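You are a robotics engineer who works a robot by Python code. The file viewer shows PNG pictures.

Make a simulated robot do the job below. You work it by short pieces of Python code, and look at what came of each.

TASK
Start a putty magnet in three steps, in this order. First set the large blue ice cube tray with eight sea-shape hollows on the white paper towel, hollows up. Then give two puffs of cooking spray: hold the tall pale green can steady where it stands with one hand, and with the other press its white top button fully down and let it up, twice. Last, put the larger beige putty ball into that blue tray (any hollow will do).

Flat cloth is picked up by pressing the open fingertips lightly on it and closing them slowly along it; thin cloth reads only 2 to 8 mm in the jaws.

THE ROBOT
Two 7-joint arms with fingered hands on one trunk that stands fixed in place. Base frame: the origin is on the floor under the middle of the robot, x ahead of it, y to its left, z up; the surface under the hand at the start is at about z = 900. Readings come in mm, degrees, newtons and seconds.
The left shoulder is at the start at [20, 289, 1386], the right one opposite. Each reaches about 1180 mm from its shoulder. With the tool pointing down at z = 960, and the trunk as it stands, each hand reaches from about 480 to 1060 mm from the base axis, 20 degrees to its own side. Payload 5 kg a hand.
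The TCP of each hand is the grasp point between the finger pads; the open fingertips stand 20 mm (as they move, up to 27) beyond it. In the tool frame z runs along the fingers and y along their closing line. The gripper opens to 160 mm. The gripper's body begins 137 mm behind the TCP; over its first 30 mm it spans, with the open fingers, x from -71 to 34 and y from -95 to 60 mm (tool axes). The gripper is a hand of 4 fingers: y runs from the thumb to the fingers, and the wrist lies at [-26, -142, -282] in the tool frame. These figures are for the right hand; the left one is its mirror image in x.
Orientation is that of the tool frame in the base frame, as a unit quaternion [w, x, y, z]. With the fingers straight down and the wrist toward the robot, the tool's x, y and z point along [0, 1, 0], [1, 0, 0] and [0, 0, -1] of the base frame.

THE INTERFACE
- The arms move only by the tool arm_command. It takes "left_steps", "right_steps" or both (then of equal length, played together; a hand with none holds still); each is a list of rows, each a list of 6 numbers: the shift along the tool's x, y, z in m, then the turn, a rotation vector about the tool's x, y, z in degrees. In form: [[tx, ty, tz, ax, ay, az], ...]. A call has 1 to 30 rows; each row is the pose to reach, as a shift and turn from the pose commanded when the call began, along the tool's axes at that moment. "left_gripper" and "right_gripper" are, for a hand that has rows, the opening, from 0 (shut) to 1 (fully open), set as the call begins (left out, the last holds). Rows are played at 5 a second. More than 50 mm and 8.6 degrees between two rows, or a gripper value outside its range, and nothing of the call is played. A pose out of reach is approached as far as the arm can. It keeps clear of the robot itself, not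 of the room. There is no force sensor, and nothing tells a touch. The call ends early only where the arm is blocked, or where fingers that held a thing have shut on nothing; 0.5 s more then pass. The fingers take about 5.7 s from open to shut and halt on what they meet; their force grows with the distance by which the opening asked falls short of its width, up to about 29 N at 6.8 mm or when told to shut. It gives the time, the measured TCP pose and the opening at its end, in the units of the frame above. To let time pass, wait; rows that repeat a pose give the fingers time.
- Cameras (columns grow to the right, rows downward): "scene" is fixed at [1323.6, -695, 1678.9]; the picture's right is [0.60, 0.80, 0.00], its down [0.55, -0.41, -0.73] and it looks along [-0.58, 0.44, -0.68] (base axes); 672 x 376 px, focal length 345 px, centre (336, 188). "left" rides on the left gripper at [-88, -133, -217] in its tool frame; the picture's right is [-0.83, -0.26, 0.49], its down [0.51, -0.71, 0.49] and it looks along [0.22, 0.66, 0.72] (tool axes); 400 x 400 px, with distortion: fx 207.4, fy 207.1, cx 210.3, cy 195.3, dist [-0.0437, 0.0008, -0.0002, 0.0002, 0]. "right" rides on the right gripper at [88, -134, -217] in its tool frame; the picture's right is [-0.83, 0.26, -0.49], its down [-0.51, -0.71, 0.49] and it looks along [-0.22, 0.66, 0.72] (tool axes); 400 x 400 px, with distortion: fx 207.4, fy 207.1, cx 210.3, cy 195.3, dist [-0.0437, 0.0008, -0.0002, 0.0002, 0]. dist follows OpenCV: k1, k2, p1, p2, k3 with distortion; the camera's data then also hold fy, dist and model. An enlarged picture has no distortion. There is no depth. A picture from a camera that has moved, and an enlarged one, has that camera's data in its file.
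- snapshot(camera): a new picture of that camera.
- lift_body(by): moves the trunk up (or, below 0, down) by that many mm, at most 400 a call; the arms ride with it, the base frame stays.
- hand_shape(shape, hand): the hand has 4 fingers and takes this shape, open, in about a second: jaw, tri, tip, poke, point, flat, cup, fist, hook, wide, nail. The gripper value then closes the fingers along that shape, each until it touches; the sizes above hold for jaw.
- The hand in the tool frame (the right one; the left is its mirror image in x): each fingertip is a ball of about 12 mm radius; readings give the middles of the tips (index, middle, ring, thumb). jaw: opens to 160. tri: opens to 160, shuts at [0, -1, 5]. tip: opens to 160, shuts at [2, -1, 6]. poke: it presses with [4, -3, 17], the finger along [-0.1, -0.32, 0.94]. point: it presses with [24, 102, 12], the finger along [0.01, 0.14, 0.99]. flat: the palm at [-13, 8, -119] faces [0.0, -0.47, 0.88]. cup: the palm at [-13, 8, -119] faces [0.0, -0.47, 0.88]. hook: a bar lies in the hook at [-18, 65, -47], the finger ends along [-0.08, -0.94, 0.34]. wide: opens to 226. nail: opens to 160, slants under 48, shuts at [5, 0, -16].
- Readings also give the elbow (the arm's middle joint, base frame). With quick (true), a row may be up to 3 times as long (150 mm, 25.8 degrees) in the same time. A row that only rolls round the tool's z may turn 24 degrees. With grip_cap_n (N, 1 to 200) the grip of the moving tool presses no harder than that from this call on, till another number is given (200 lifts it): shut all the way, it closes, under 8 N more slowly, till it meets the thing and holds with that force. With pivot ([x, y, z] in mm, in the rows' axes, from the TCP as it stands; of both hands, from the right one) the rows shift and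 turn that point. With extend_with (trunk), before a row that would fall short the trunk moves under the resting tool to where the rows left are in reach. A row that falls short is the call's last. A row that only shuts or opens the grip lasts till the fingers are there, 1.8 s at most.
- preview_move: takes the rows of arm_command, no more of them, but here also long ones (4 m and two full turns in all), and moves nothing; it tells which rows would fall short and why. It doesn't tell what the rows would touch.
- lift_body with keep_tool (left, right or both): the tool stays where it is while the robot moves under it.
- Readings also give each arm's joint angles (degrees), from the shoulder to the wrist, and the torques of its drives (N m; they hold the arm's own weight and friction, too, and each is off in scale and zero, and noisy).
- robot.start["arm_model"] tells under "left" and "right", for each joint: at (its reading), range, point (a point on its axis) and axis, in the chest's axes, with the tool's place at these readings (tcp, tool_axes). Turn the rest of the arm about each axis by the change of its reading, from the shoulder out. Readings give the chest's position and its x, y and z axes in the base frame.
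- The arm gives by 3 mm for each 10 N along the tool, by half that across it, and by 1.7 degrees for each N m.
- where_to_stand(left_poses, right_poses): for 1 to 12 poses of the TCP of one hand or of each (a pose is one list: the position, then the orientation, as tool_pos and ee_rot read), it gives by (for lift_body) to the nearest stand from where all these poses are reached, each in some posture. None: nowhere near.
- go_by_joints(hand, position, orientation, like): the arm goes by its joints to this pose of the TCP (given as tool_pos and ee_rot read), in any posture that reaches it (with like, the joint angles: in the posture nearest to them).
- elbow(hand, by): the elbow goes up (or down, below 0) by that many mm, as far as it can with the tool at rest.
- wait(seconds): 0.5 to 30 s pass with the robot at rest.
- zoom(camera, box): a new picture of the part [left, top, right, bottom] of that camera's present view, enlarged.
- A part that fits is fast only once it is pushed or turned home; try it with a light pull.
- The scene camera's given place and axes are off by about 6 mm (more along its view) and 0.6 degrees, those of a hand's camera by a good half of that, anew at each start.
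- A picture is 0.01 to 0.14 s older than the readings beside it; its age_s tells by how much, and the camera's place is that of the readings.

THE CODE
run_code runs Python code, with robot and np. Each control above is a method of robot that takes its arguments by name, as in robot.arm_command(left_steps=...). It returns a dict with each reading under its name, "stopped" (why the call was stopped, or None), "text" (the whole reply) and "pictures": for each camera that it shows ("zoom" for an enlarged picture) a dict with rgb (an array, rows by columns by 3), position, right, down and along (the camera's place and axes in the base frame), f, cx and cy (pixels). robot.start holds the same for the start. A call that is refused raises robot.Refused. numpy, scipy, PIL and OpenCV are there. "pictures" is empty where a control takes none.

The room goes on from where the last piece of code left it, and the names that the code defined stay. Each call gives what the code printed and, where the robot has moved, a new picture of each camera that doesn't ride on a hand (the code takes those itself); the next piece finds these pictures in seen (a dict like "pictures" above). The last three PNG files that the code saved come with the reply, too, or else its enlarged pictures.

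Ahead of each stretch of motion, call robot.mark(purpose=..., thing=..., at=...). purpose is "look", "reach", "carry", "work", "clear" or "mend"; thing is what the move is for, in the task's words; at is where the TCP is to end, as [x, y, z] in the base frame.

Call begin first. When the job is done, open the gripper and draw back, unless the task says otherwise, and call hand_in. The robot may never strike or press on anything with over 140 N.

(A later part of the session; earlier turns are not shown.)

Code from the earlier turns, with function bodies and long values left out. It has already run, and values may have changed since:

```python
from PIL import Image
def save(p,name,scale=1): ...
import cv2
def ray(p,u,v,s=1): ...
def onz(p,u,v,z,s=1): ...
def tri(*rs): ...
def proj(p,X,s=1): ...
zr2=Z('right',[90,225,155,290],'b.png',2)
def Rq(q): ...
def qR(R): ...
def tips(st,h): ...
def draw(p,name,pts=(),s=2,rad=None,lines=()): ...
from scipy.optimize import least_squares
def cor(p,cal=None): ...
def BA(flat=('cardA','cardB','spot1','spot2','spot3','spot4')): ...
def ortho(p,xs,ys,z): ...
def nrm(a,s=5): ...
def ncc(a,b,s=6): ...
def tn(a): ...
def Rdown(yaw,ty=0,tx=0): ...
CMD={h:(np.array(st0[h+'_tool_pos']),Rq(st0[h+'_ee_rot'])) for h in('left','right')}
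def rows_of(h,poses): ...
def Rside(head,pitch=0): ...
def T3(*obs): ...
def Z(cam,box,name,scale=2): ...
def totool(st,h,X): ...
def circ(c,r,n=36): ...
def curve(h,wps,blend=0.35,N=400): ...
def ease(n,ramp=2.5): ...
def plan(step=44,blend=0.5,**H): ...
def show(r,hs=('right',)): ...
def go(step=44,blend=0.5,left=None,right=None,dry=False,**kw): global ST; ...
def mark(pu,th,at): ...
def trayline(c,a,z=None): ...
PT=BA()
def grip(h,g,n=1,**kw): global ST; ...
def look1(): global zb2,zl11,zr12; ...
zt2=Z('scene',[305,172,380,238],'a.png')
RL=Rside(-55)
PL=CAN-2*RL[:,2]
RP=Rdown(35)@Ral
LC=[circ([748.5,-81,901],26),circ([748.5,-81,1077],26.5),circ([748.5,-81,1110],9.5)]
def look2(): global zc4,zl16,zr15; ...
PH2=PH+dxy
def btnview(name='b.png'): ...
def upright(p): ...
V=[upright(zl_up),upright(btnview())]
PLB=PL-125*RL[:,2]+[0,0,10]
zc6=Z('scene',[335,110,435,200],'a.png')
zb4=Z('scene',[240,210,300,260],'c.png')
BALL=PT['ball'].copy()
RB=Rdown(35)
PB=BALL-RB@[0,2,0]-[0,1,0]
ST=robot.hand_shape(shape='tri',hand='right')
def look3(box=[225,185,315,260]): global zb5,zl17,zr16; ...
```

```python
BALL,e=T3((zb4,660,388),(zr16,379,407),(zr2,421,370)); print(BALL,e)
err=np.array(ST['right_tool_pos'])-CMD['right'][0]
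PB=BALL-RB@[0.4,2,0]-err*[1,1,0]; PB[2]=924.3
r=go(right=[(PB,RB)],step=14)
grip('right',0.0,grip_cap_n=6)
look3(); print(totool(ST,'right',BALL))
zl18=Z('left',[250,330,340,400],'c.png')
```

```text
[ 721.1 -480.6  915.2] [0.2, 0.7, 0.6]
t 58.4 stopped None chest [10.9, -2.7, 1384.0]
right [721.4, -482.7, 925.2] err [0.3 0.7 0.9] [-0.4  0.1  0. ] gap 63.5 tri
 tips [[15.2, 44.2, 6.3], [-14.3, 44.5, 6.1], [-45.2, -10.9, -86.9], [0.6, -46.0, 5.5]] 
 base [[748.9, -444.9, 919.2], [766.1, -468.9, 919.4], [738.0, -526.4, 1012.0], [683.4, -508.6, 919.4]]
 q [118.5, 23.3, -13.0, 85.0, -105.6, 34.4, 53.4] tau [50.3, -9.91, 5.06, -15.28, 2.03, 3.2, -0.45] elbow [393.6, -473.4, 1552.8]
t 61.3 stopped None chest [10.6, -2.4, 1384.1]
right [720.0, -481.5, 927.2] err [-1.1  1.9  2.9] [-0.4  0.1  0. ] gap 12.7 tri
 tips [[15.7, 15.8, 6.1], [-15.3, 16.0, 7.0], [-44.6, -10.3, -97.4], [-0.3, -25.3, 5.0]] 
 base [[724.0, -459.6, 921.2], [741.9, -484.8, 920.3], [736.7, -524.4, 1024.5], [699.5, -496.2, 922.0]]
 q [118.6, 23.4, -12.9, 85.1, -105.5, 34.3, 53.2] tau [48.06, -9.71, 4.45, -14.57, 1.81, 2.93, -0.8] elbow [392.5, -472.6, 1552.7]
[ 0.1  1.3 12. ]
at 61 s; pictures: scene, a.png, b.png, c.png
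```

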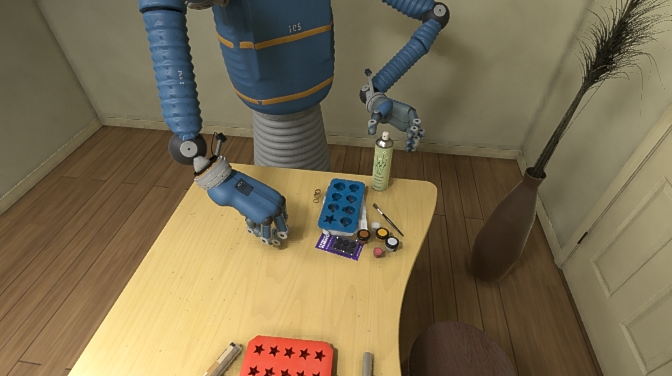

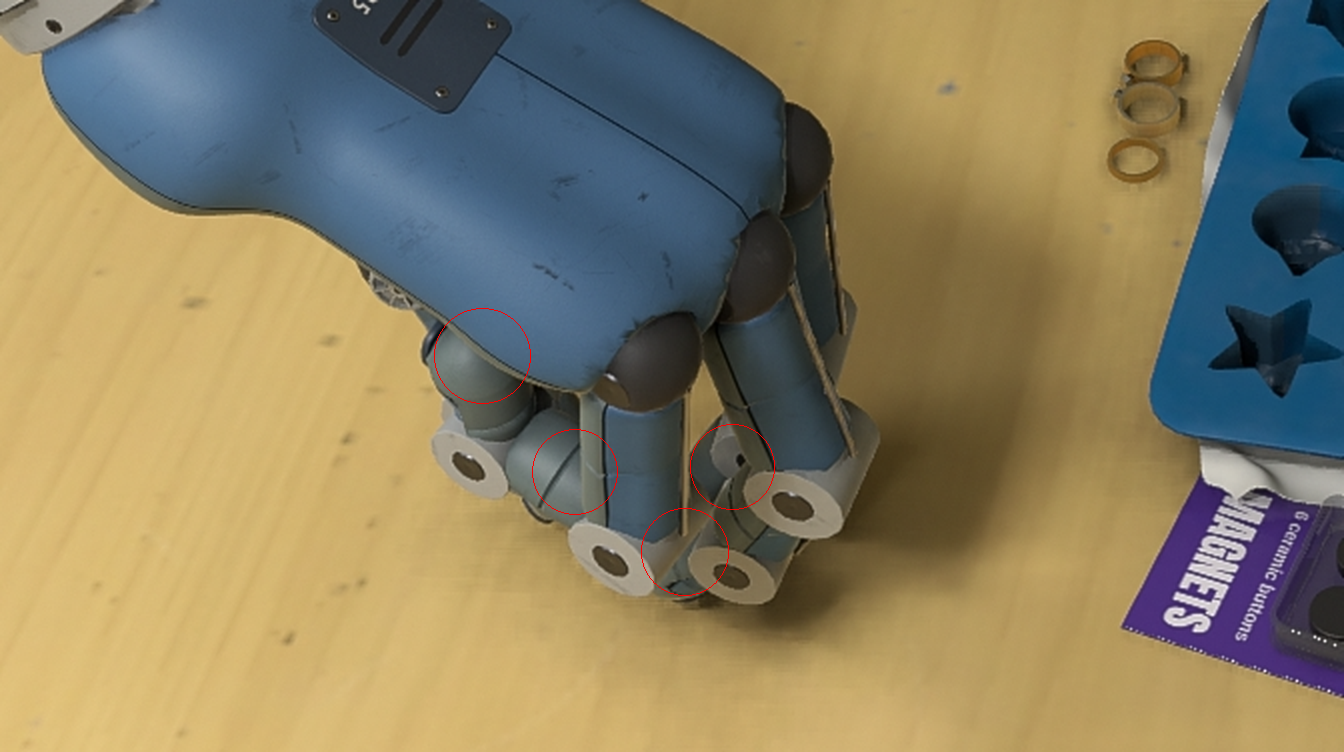

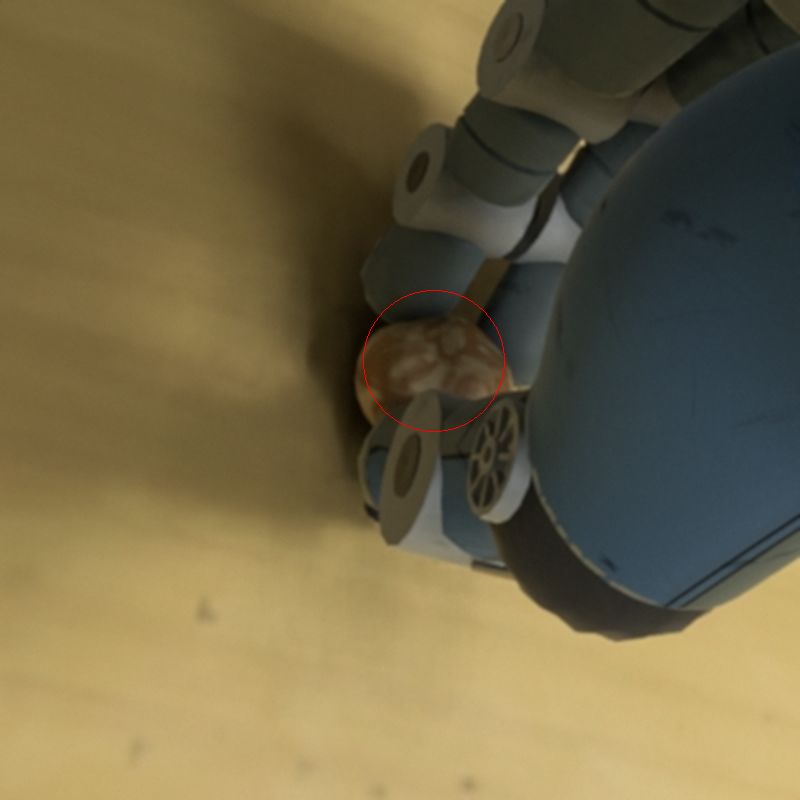

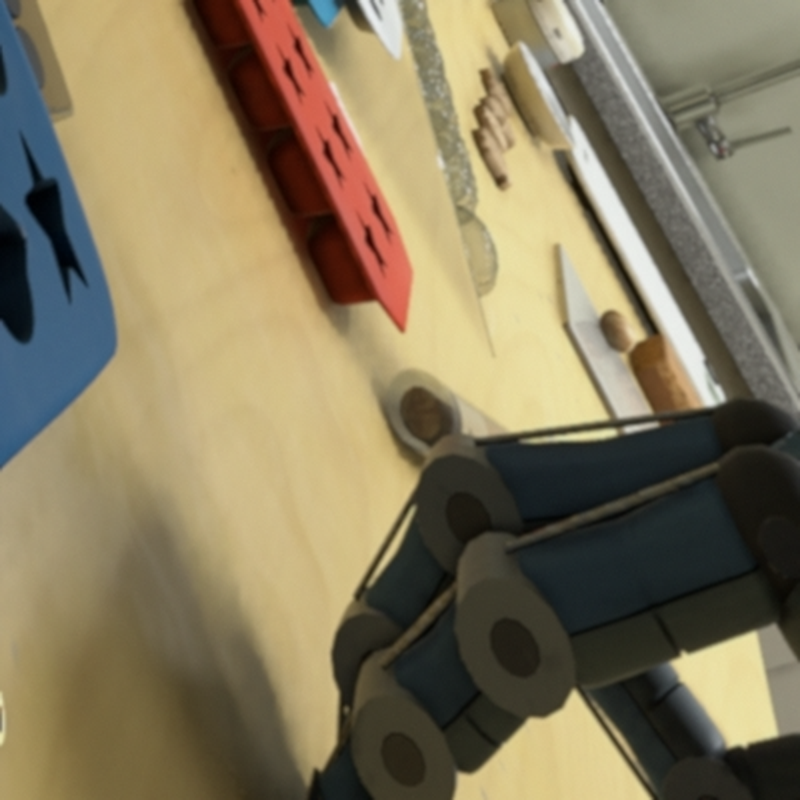

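```python
q=cor(zt2)
for nm,pts in dict(scallop3=[(700,402),(750,380),(800,400),(820,440),(805,475),(745,488),(705,472),(690,447)],scallop1=[(600,135),(645,114),(690,130),(709,165),(695,200),(640,213),(600,195),(588,178)],round3=[(505,400),(570,357),(636,403),(595,443),(540,440)]).items():
    P=np.array([onz(q,u,v,927,2) for u,v in pts]); f=least_squares(lambda x:np.linalg.norm(P[:,:2]-x[:2],axis=1)-x[2],list(P.mean(0)[:2])+[18]); print(nm,f.x,f.fun)
    if nm=='scallop3': HOL=np.array([f.x[0],f.x[1],927])
mark('carry','larger beige putty ball',HOL+[0,0,22])
r=go(right=[(PB+[0,0,35],RB)],step=12,grip_cap_n=3)
look3(); save(zr16,'b.png',2)
zl18=Z('left',[270,350,330,400],'c.png')
```

```text
scallop3 [ 789.  -244.6   18.4] [-0.2  1.4 -0.7 -1.   0.8  0.6  0.1 -1.1]
scallop1 [ 689.8 -203.6   18.8] [-0.7  2.  -0.3 -1.7  0.8  1.3 -0.3 -1. ]
round3 [ 750.4 -275.6   16.7] [ 0.7 -0.6  0.6 -0.2 -0.5]
t 62.9 stopped None chest [10.6, -1.8, 1385.2]
right [720.9, -481.7, 960.4] err [-0.2  1.7  1.1] [-0.4  0.1  0. ] gap 8.4 tri
 tips [[15.5, 15.0, 6.6], [-15.0, 13.9, 7.0], [-44.1, -9.9, -95.9], [-0.3, -25.3, 5.0]] 
 base [[724.3, -460.4, 953.9], [740.9, -486.0, 953.5], [737.6, -523.9, 1056.2], [700.4, -496.4, 955.2]]
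 q [122.2, 22.2, -14.7, 86.7, -107.7, 35.2, 56.3] tau [49.64, -12.13, 3.78, -14.74, 1.96, 3.16, -0.57] elbow [385.7, -463.7, 1579.0]
at 63 s; pictures: scene, a.png, b.png, c.png
```

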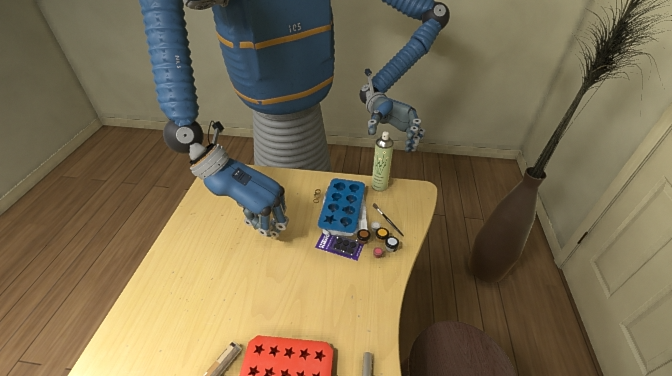

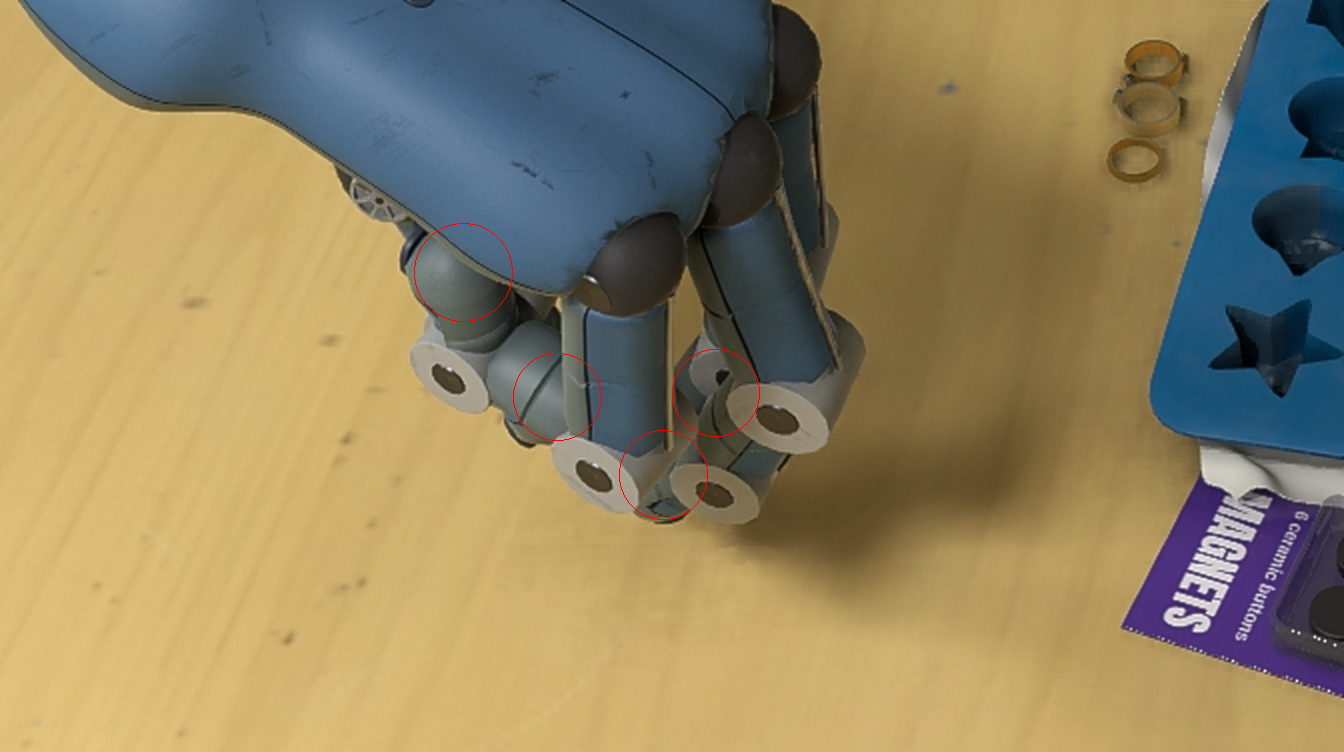

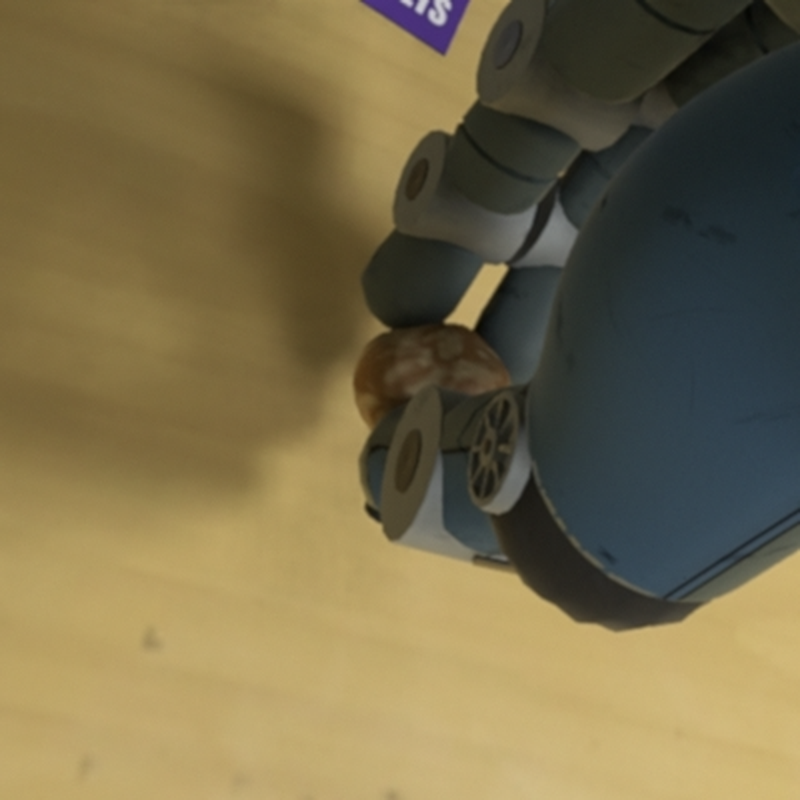

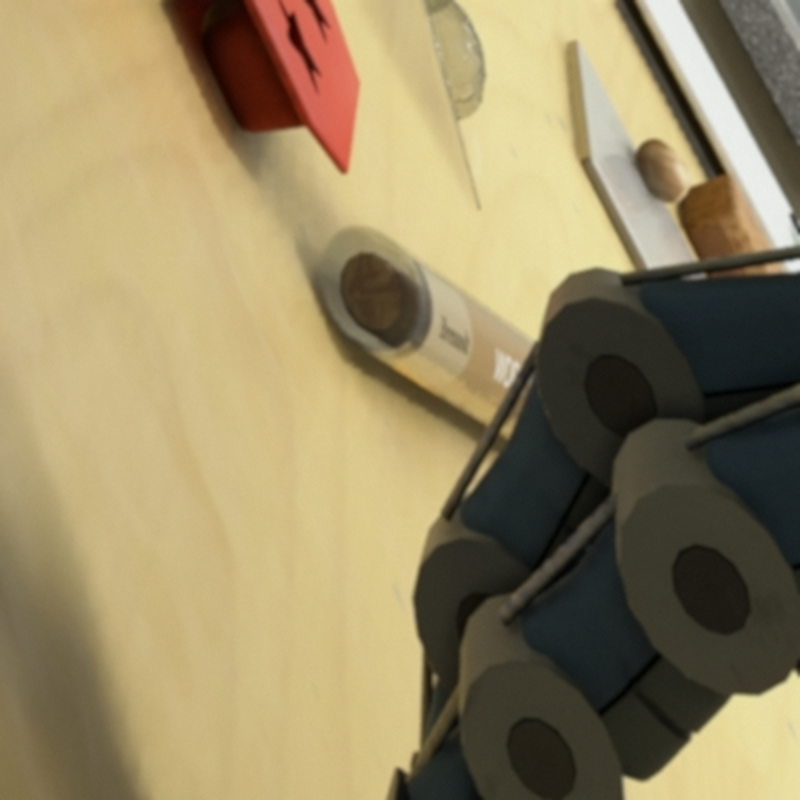

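```python
RB2=Rdown(41); bo=np.array([0,-5,12.])
PD=HOL-RB2@bo-[-0.5,1.7,0]; PD[2]=966
r=go(right=[(np.array([728,-455,995.]),RB),(PD+[-3,-10,30],RB2),(PD,RB2)],step=30,blend=0.9)
def look4():
    global zb6,zr17,zl19
    L=[circ(HOL,18.4),[HOL,HOL+[0,0,50]]]
    zb6=Z('scene',[310,172,385,238],'a.png'); draw(cor(zb6),'a.png',lines=L)
    zr17=Z('right',[130,180,270,320],'b.png'); draw(cor(zr17),'b.png',lines=L)
    zl19=Z('left',[210,280,280,350],'c.png'); draw(cor(zl19),'c.png',lines=L)
look4(); print(totool(ST,'right',HOL))
```

```text
t 66.4 stopped None chest [11.6, -0.0, 1384.6]
right [792.6, -240.7, 967.7] err [-0.7  2.3  1.7] [-0.1  0.2  0.2] gap 7.6 tri
 tips [[14.8, 14.1, 6.9], [-15.1, 14.5, 6.7], [-44.7, -10.2, -94.7], [-0.7, -24.0, 4.4]] 
 base [[793.6, -220.3, 960.9], [813.4, -242.6, 961.0], [814.2, -281.4, 1062.3], [774.9, -256.9, 963.3]]
 q [119.1, 3.5, -4.4, 83.8, -102.6, 28.5, 65.8] tau [55.36, -2.74, 4.71, -17.0, 2.04, 2.5, -0.62] elbow [427.1, -319.6, 1570.9]
[-0.7 -5.3 40.7]
at 66 s; pictures: scene, a.png, b.png, c.png
```

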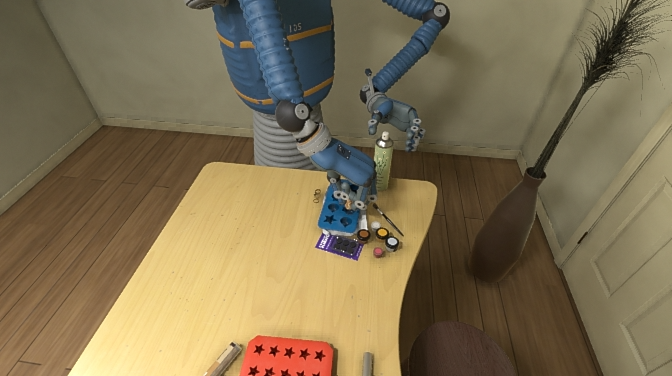

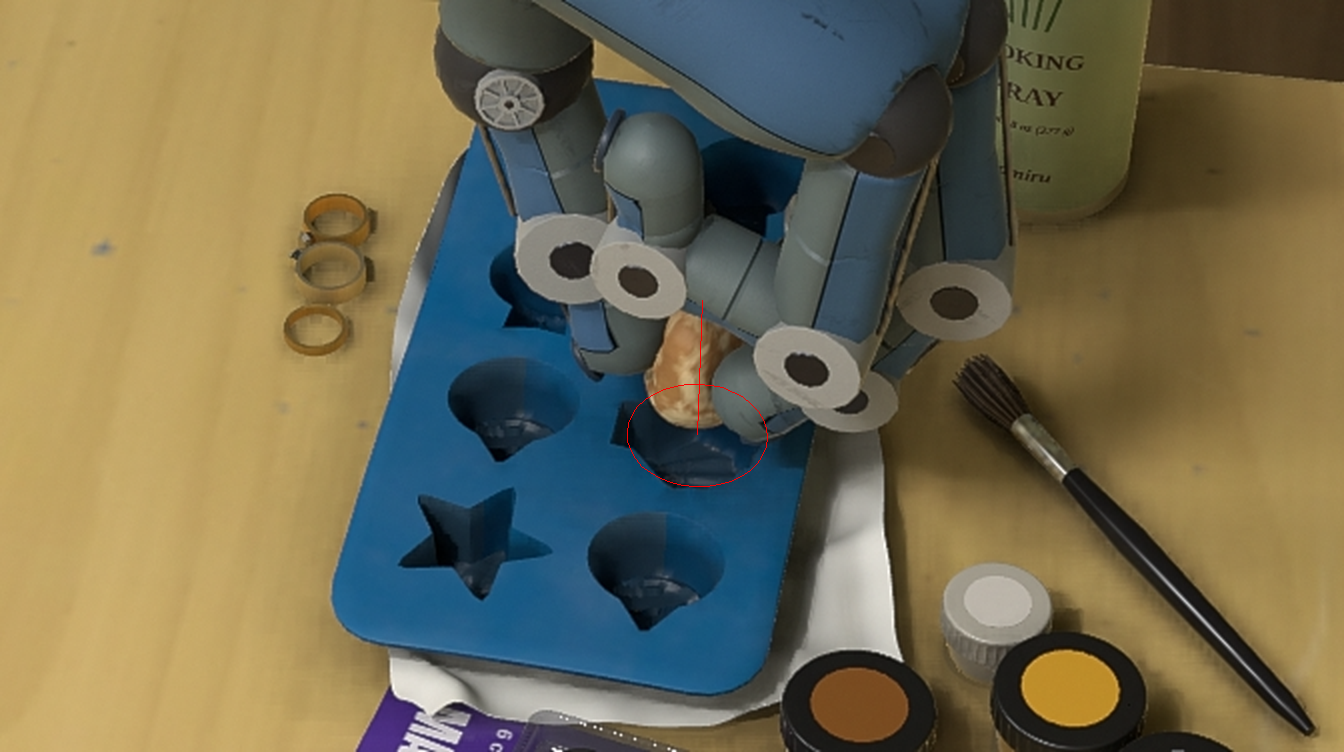

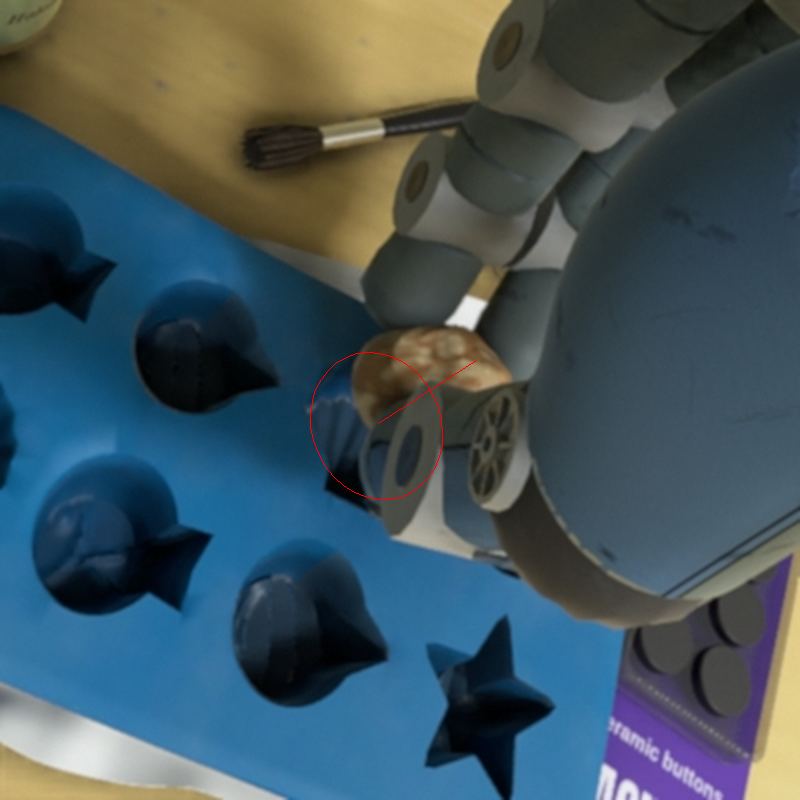

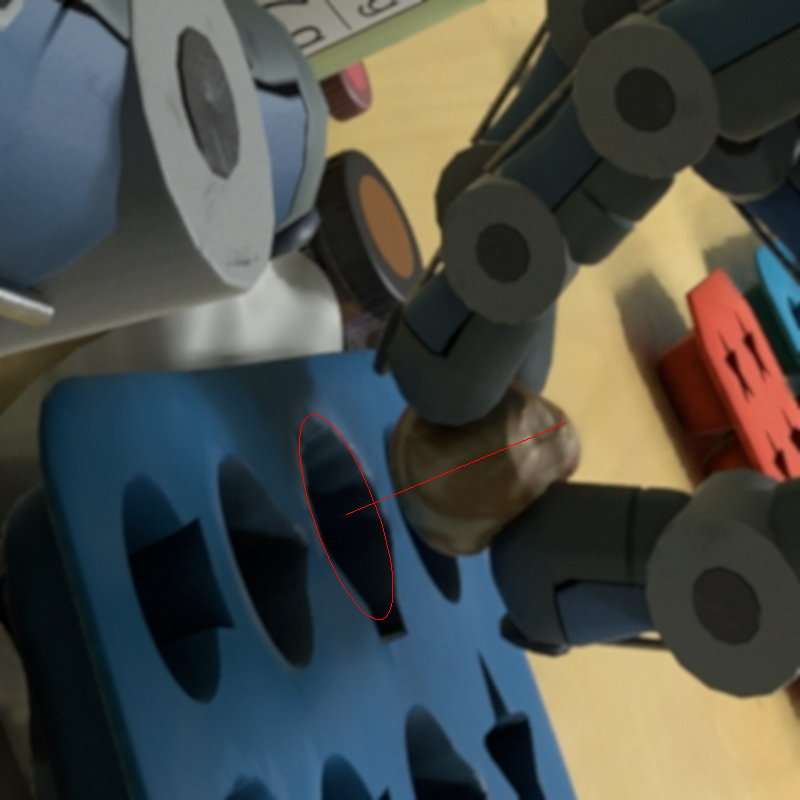

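```python
PD2=PD.copy(); PD2[2]=947
r=go(right=[(PD2,RB2)],step=7)
zl20=Z('left',[210,280,280,350],'d.png')
mark('clear','larger beige putty ball',PD2+[0,0,100])
grip('right',0.30)
look4()
Image.fromarray(np.hstack([np.asarray(zl20['rgb']),np.asarray(zl19['rgb'])]).astype(np.uint8)).resize((1600,800),Image.LANCZOS).save('c.png')
```

```text
t 67.7 stopped None chest [12.1, -1.0, 1382.6]
right [793.4, -241.9, 949.5] err [0.1 1.1 2.5] [-0.1  0.2  0.2] gap 7.0 tri
 tips [[15.8, 13.7, 7.1], [-15.1, 14.5, 6.7], [-44.7, -10.2, -94.7], [0.3, -22.8, 4.8]] 
 base [[793.4, -221.0, 942.5], [814.2, -243.8, 942.8], [815.0, -282.6, 1044.1], [775.9, -256.6, 944.7]]
 q [117.2, 4.5, -3.1, 82.7, -102.6, 27.3, 64.6] tau [54.79, -0.91, 3.56, -16.06, 1.87, 2.57, -0.62] elbow [431.5, -326.5, 1561.7]
t 68.8 stopped None chest [12.1, -0.9, 1382.6]
right [793.6, -241.8, 949.8] err [0.3 1.2 2.8] [-0.1  0.2  0.2] gap 46.9 tri
 tips [[15.2, 35.8, 6.2], [-15.2, 35.7, 5.7], [-45.4, -11.2, -86.9], [-0.4, -38.4, 4.2]] 
 base [[810.8, -206.9, 943.7], [830.5, -230.0, 944.1], [814.9, -283.7, 1036.6], [764.8, -267.2, 945.6]]
 q [117.2, 4.5, -3.1, 82.7, -102.5, 27.3, 64.5] tau [56.01, -2.89, 4.42, -16.72, 1.87, 2.76, -0.53] elbow [431.5, -326.5, 1561.7]
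at 69 s; pictures: scene, a.png, b.png, c.png
```

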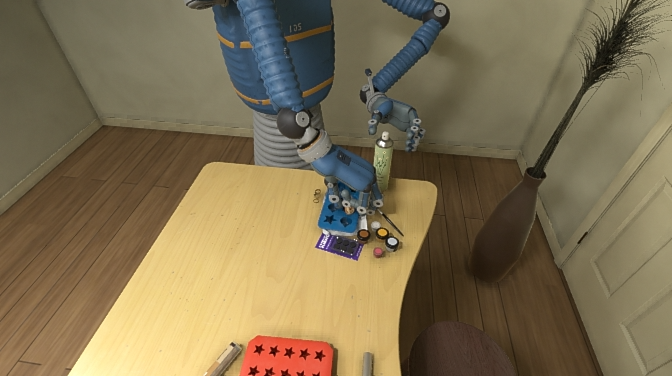

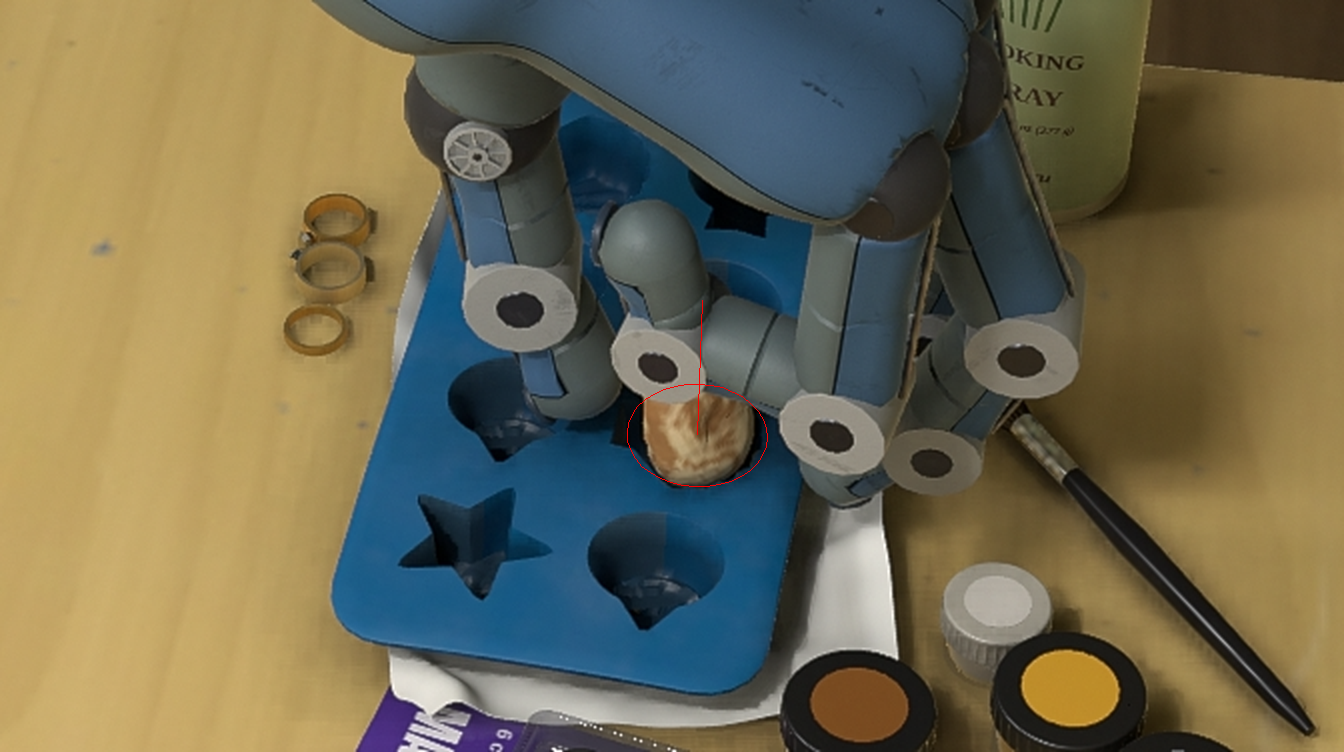

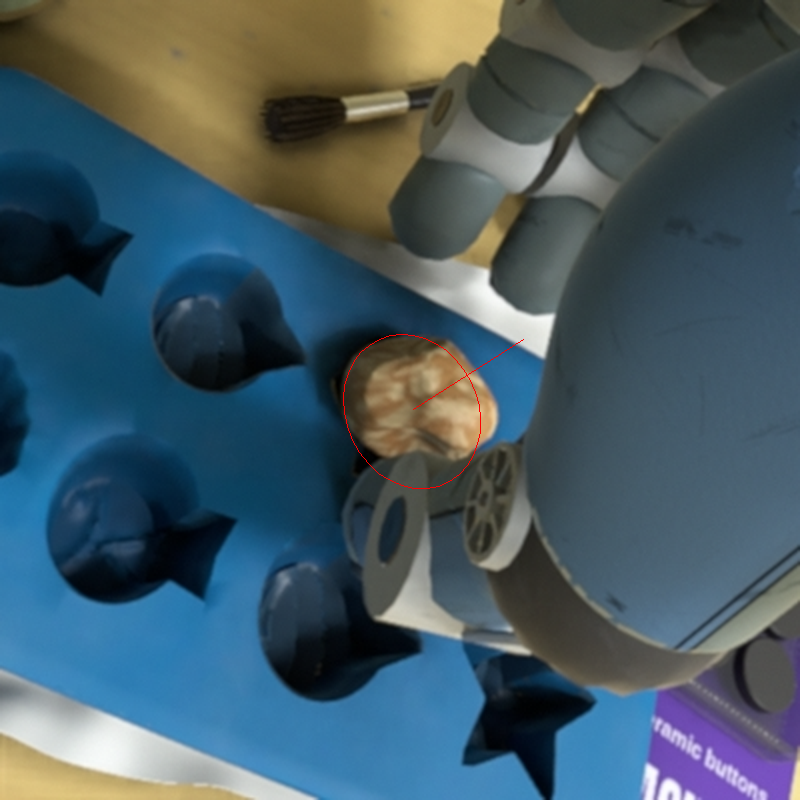

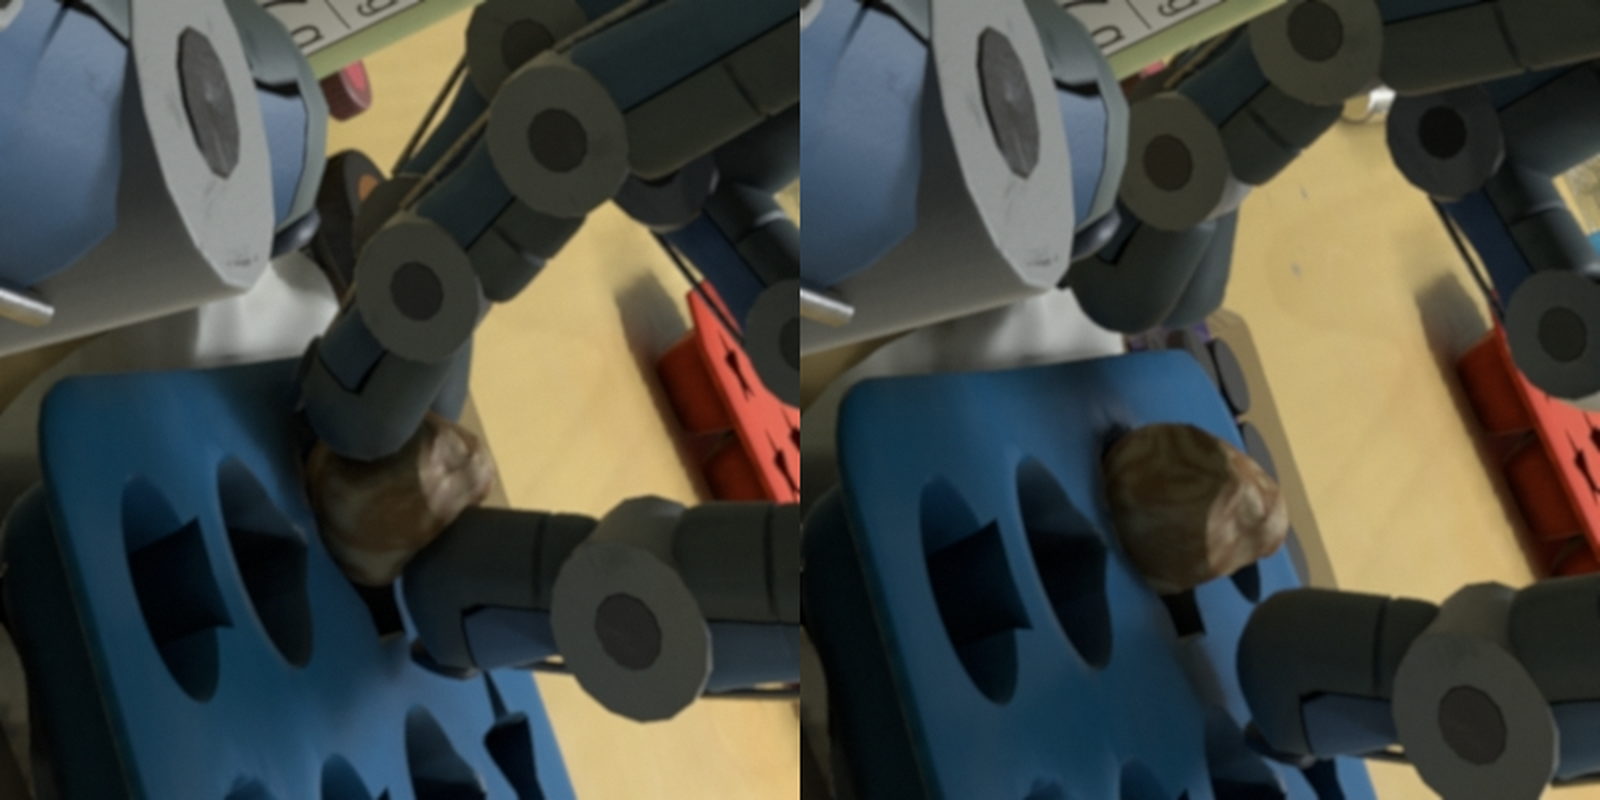

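```python
def sideview(p):
    q=cor(p); d=HOL-q['position']; d[2]=0; d/=np.linalg.norm(d); s=np.cross(d,[0,0,1])
    U,Vv=np.meshgrid(np.arange(-35,35,0.1),np.arange(975,905,-0.1))
    P=np.array([HOL[0],HOL[1],0])+U[...,None]*s+Vv[...,None]*np.array([0,0,1.])
    uv=proj(q,P.reshape(-1,3)).reshape(U.shape+(2,)).astype(np.float32)
    im=cv2.remap(np.asarray(p['rgb']).astype(np.uint8),uv[...,0],uv[...,1],cv2.INTER_CUBIC)
    for z_ in range(917,970,10):
        y=int((975-z_)*10); cv2.line(im,(0,y),(60,y),(255,0,0),1); cv2.line(im,(345,y),(355,y),(255,0,0),1); cv2.putText(im,str(z_),(62,y+4),0,0.5,(255,0,0))
    return im
old=zl19; look4()
Image.fromarray(np.hstack([sideview(old),sideview(zl19)])).save('c.png')
```

```text
at 69 s; pictures: a.png, b.png, c.png
```

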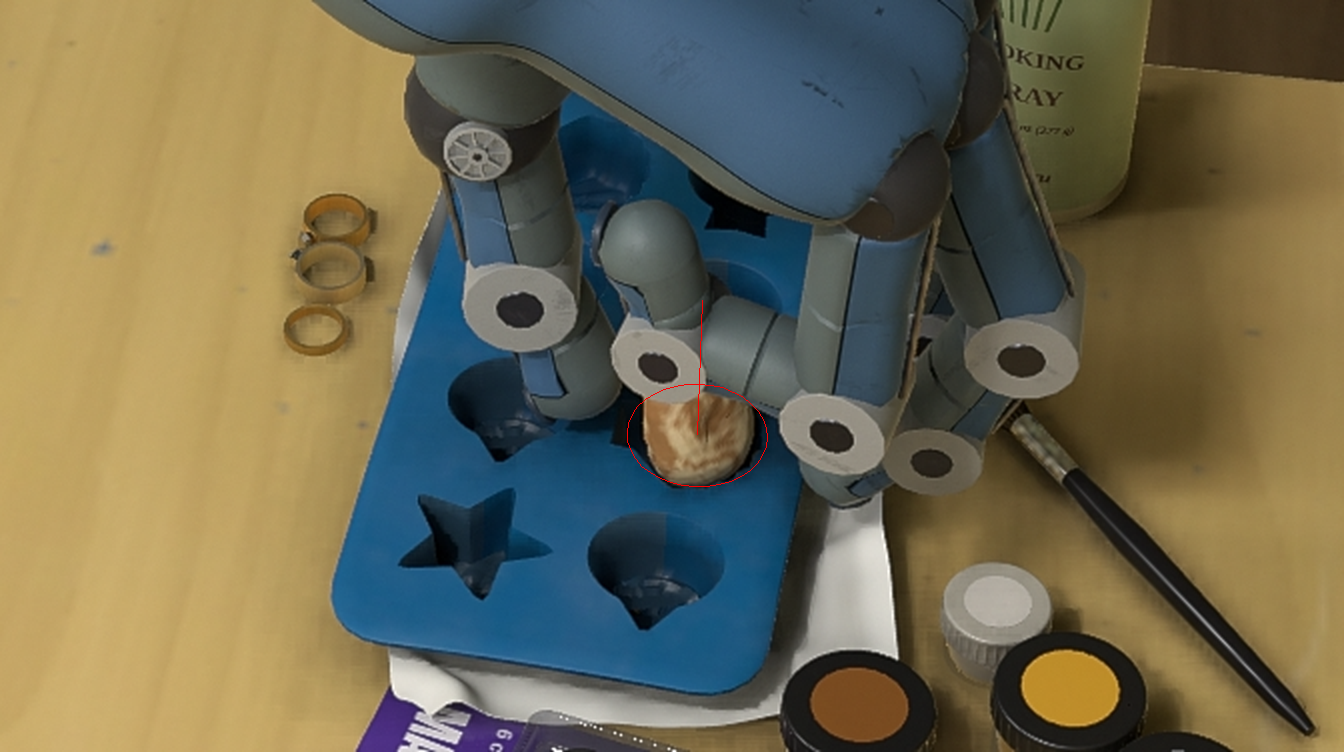

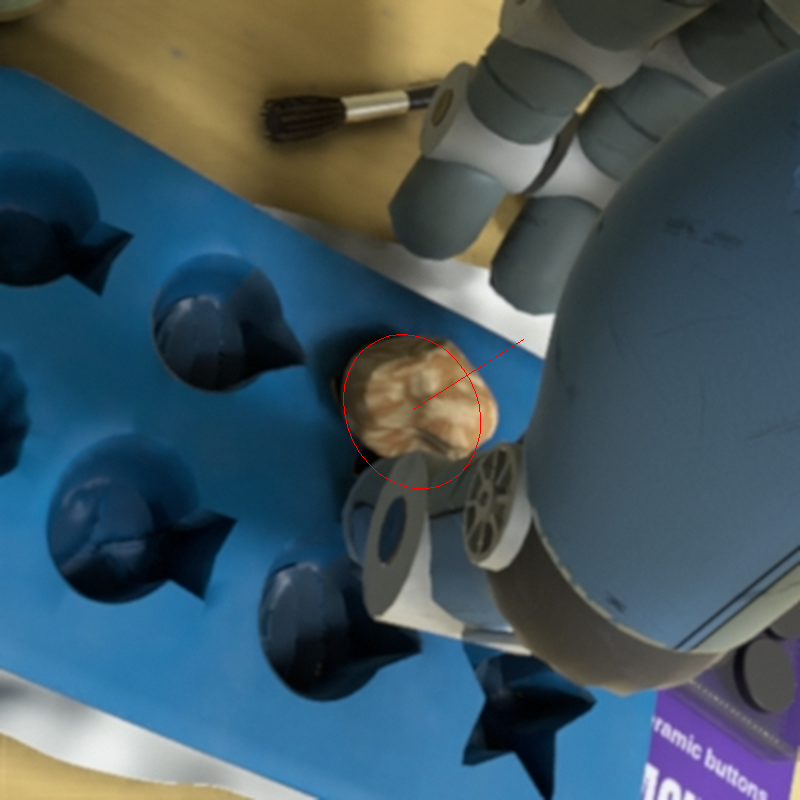

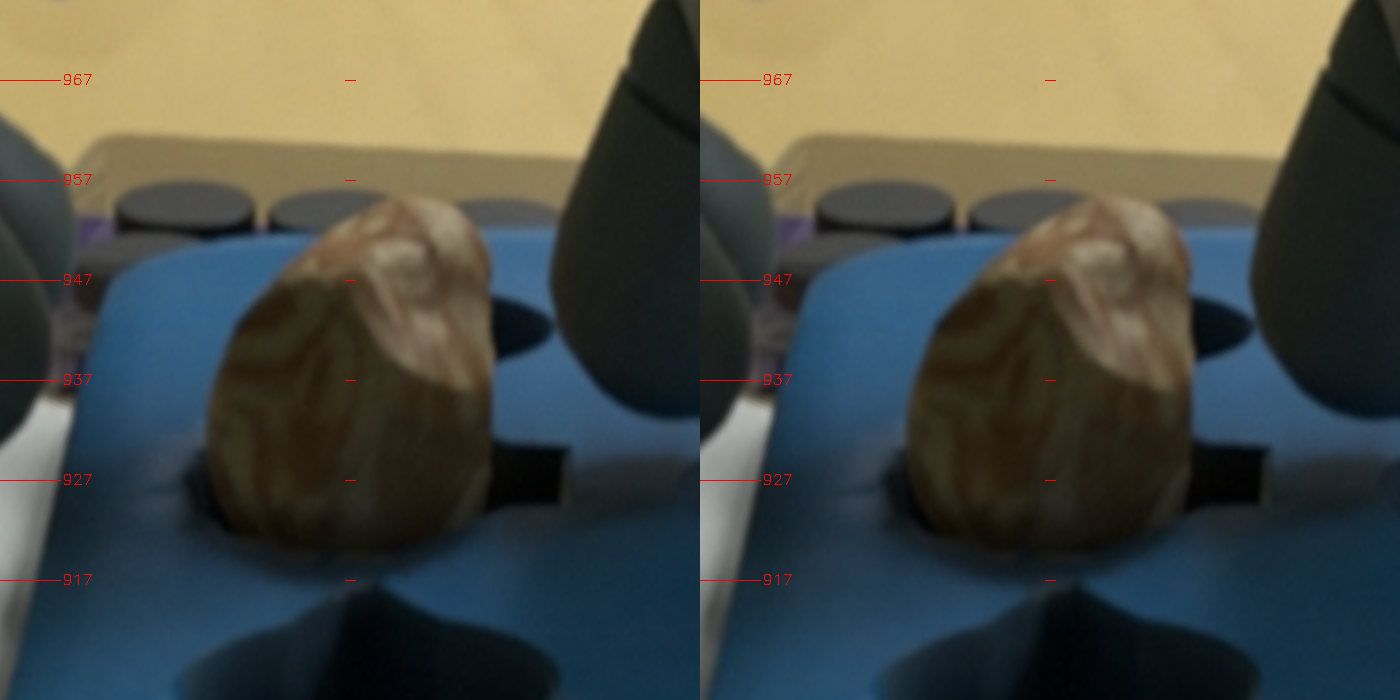

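```python
PP=PD2+RB2@[0,-7,0]; PP[2]=972
mark('work','larger beige putty ball',[PP[0],PP[1],952])
r=go(right=[(PP,RB2)],step=12)
grip('right',0.0,grip_cap_n=10)
s1=Z('left',[210,280,280,350],'d.png')
r=go(right=[(np.array([PP[0],PP[1],951.]),RB2)],step=5)
look4()
Image.fromarray(np.hstack([sideview(s1),sideview(zl19)])).save('c.png')
```

```text
t 70.2 stopped None chest [12.0, -1.0, 1382.6]
right [789.1, -245.1, 974.7] err [1.1 2.5 2.7] [-0.1  0.2  0.2] gap 47.0 tri
 tips [[15.2, 35.8, 6.2], [-15.2, 35.7, 5.7], [-45.4, -11.2, -86.9], [-0.4, -38.4, 4.2]] 
 base [[806.3, -210.2, 968.6], [826.0, -233.3, 969.0], [810.4, -287.0, 1061.5], [760.3, -270.5, 970.5]]
 q [120.3, 4.1, -4.3, 85.0, -103.0, 28.4, 65.5] tau [55.23, -2.5, 3.46, -17.21, 1.84, 2.63, -0.67] elbow [419.7, -323.8, 1579.4]
t 72.5 stopped None chest [12.0, -0.9, 1382.6]
right [788.9, -245.9, 974.7] err [0.9 1.7 2.7] [-0.1  0.2  0.2] gap 0.2 tri
 tips [[15.5, 6.9, 6.0], [-15.0, 6.5, 5.4], [-44.5, -11.2, -90.9], [-0.8, -10.1, 4.3]] 
 base [[784.0, -229.6, 968.7], [803.6, -253.0, 969.3], [809.6, -287.1, 1065.5], [781.8, -253.1, 970.4]]
 q [120.2, 4.0, -4.5, 84.8, -103.1, 28.5, 65.8] tau [55.38, -0.31, 3.67, -16.26, 1.94, 2.49, -0.63] elbow [423.5, -322.7, 1580.7]
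t 74.3 stopped None chest [10.5, -0.2, 1384.5]
right [788.4, -246.1, 955.4] err [0.4 1.5 4.4] [-0.1  0.2  0.2] gap 0.2 tri
 tips [[15.6, 3.5, 6.2], [-16.9, 5.2, 5.1], [-45.4, -7.7, -102.4], [-1.2, -8.7, 4.5]] 
 base [[780.8, -232.0, 949.2], [803.4, -255.5, 950.3], [812.3, -285.8, 1057.7], [782.6, -252.7, 950.9]]
 q [118.3, 5.0, -3.2, 83.8, -102.8, 27.4, 64.3] tau [50.39, -2.73, 3.19, -15.23, 1.51, 2.1, -0.59] elbow [429.2, -329.1, 1566.0]
at 74 s; pictures: scene, a.png, b.png, c.png
```

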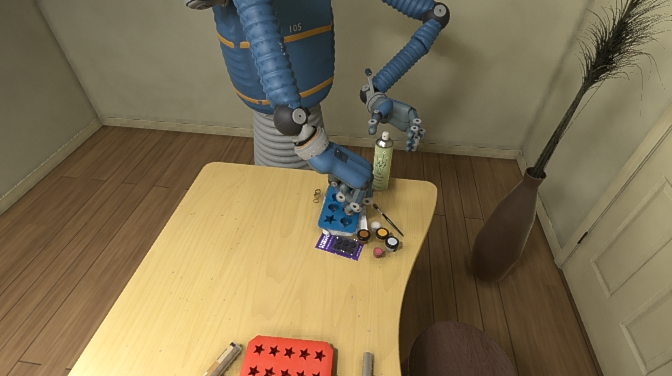

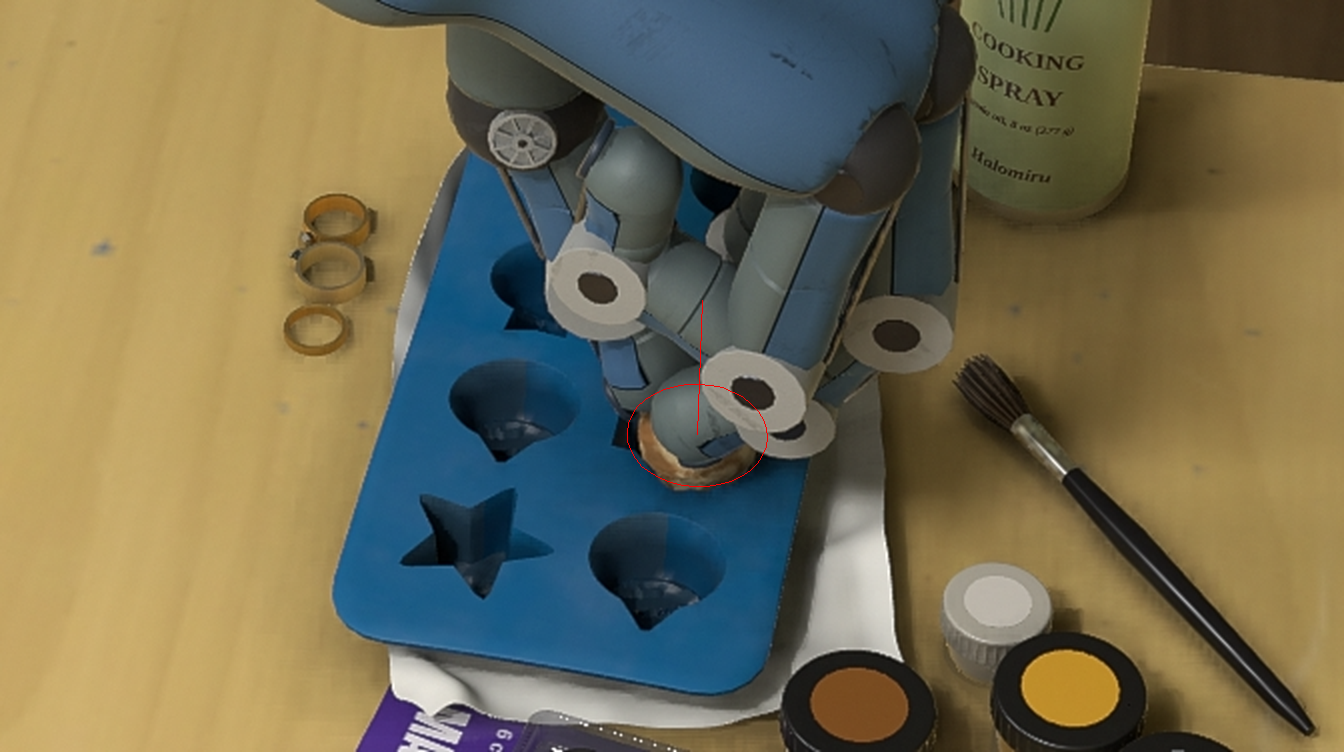

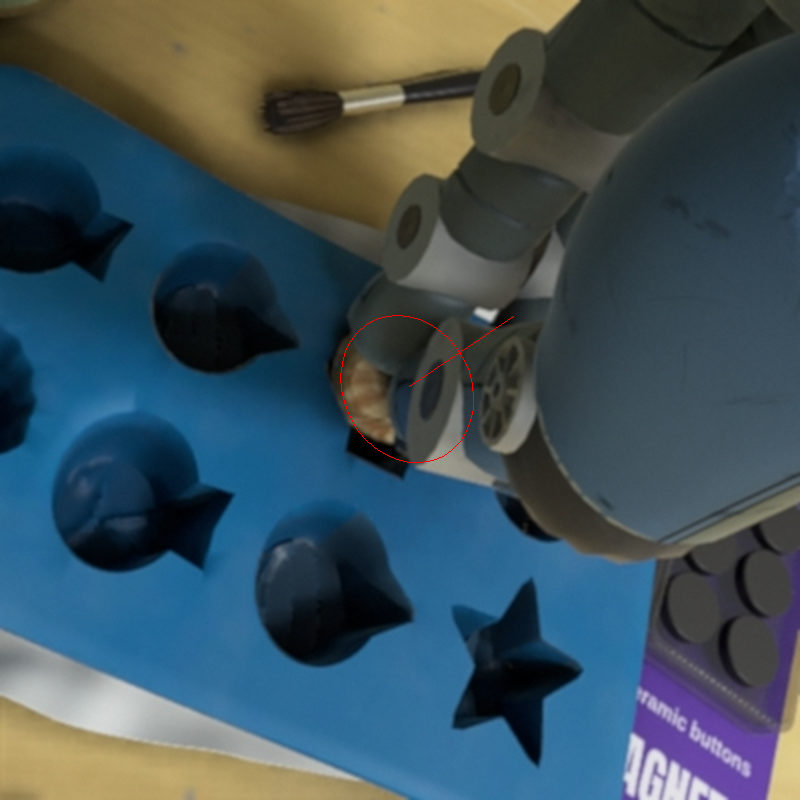

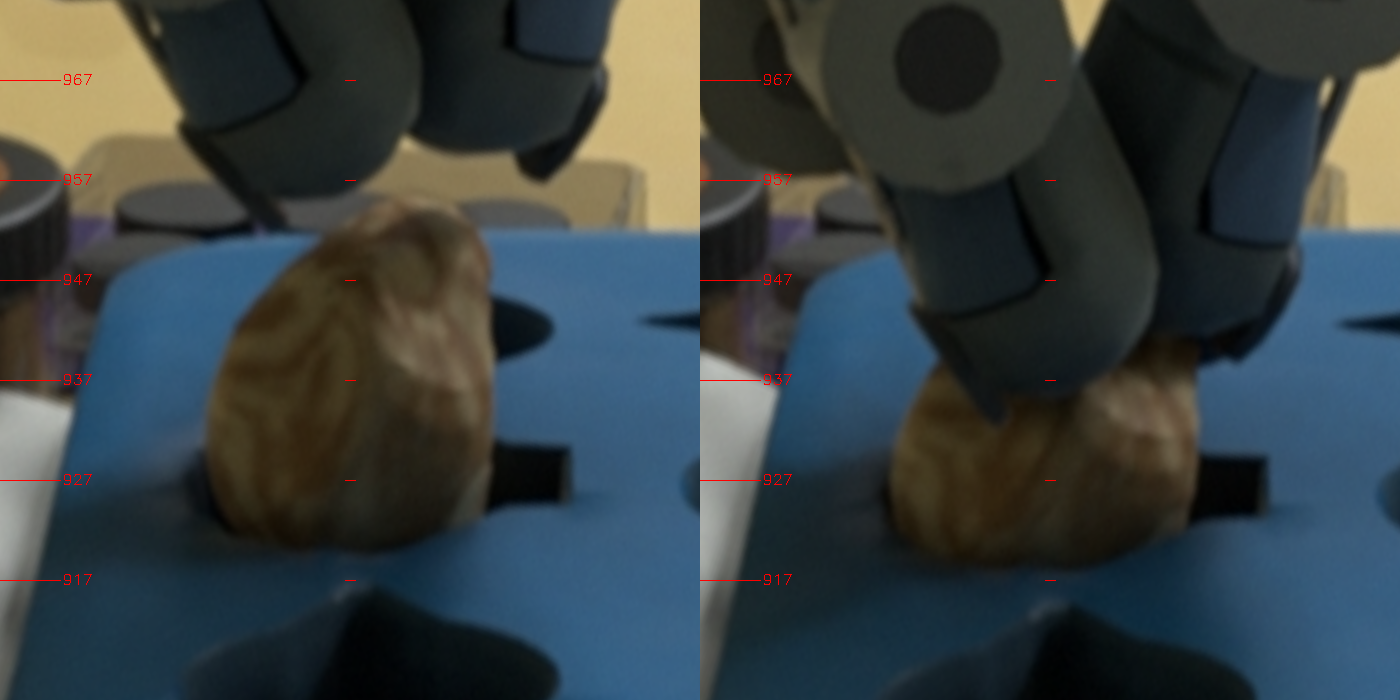

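```python
r=go(right=[(np.array([PP[0],PP[1],943.5]),RB2)],step=3)
s2=Z('left',[210,280,280,350],'d.png')
mark('clear','larger beige putty ball',[740,-330,1100])
r=go(right=[(np.array([PP[0],PP[1],985.]),RB2)],step=12,right_gripper=0.1)
look4()
Image.fromarray(np.hstack([sideview(s2),sideview(zl19)])).save('c.png')
```

```text
t 75.7 stopped None chest [9.6, 0.9, 1384.3]
right [788.6, -246.0, 951.0] err [0.6 1.6 7.5] [-0.1  0.2  0.2] gap 0.2 tri
 tips [[14.7, 3.7, 6.2], [-16.9, 5.2, 5.1], [-45.4, -7.7, -102.4], [-0.8, -9.4, 4.3]] 
 base [[781.8, -232.4, 944.8], [803.6, -255.4, 945.9], [812.5, -285.7, 1053.3], [782.0, -252.7, 946.7]]
 q [117.6, 5.1, -3.1, 83.3, -102.5, 27.3, 63.8] tau [48.68, -3.72, 3.63, -14.67, 1.39, 1.76, -0.81] elbow [431.1, -329.7, 1562.4]
t 77.3 stopped None chest [11.1, 0.6, 1383.9]
right [787.6, -245.5, 989.2] err [-0.4  2.1  4.2] [-0.1  0.2  0.2] gap 15.4 tri
 tips [[14.8, 20.5, 6.0], [-14.8, 19.5, 6.4], [-45.3, -12.5, -86.1], [-0.6, -22.0, 4.6]] 
 base [[793.4, -220.9, 983.3], [812.0, -243.9, 982.8], [807.8, -288.2, 1075.2], [771.3, -260.3, 984.6]]
 q [121.5, 3.5, -5.2, 85.4, -103.6, 29.3, 67.0] tau [54.08, -2.93, 3.6, -17.82, 1.91, 2.48, -0.46] elbow [418.5, -319.6, 1588.0]
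at 77 s; pictures: scene, a.png, b.png, c.png
```

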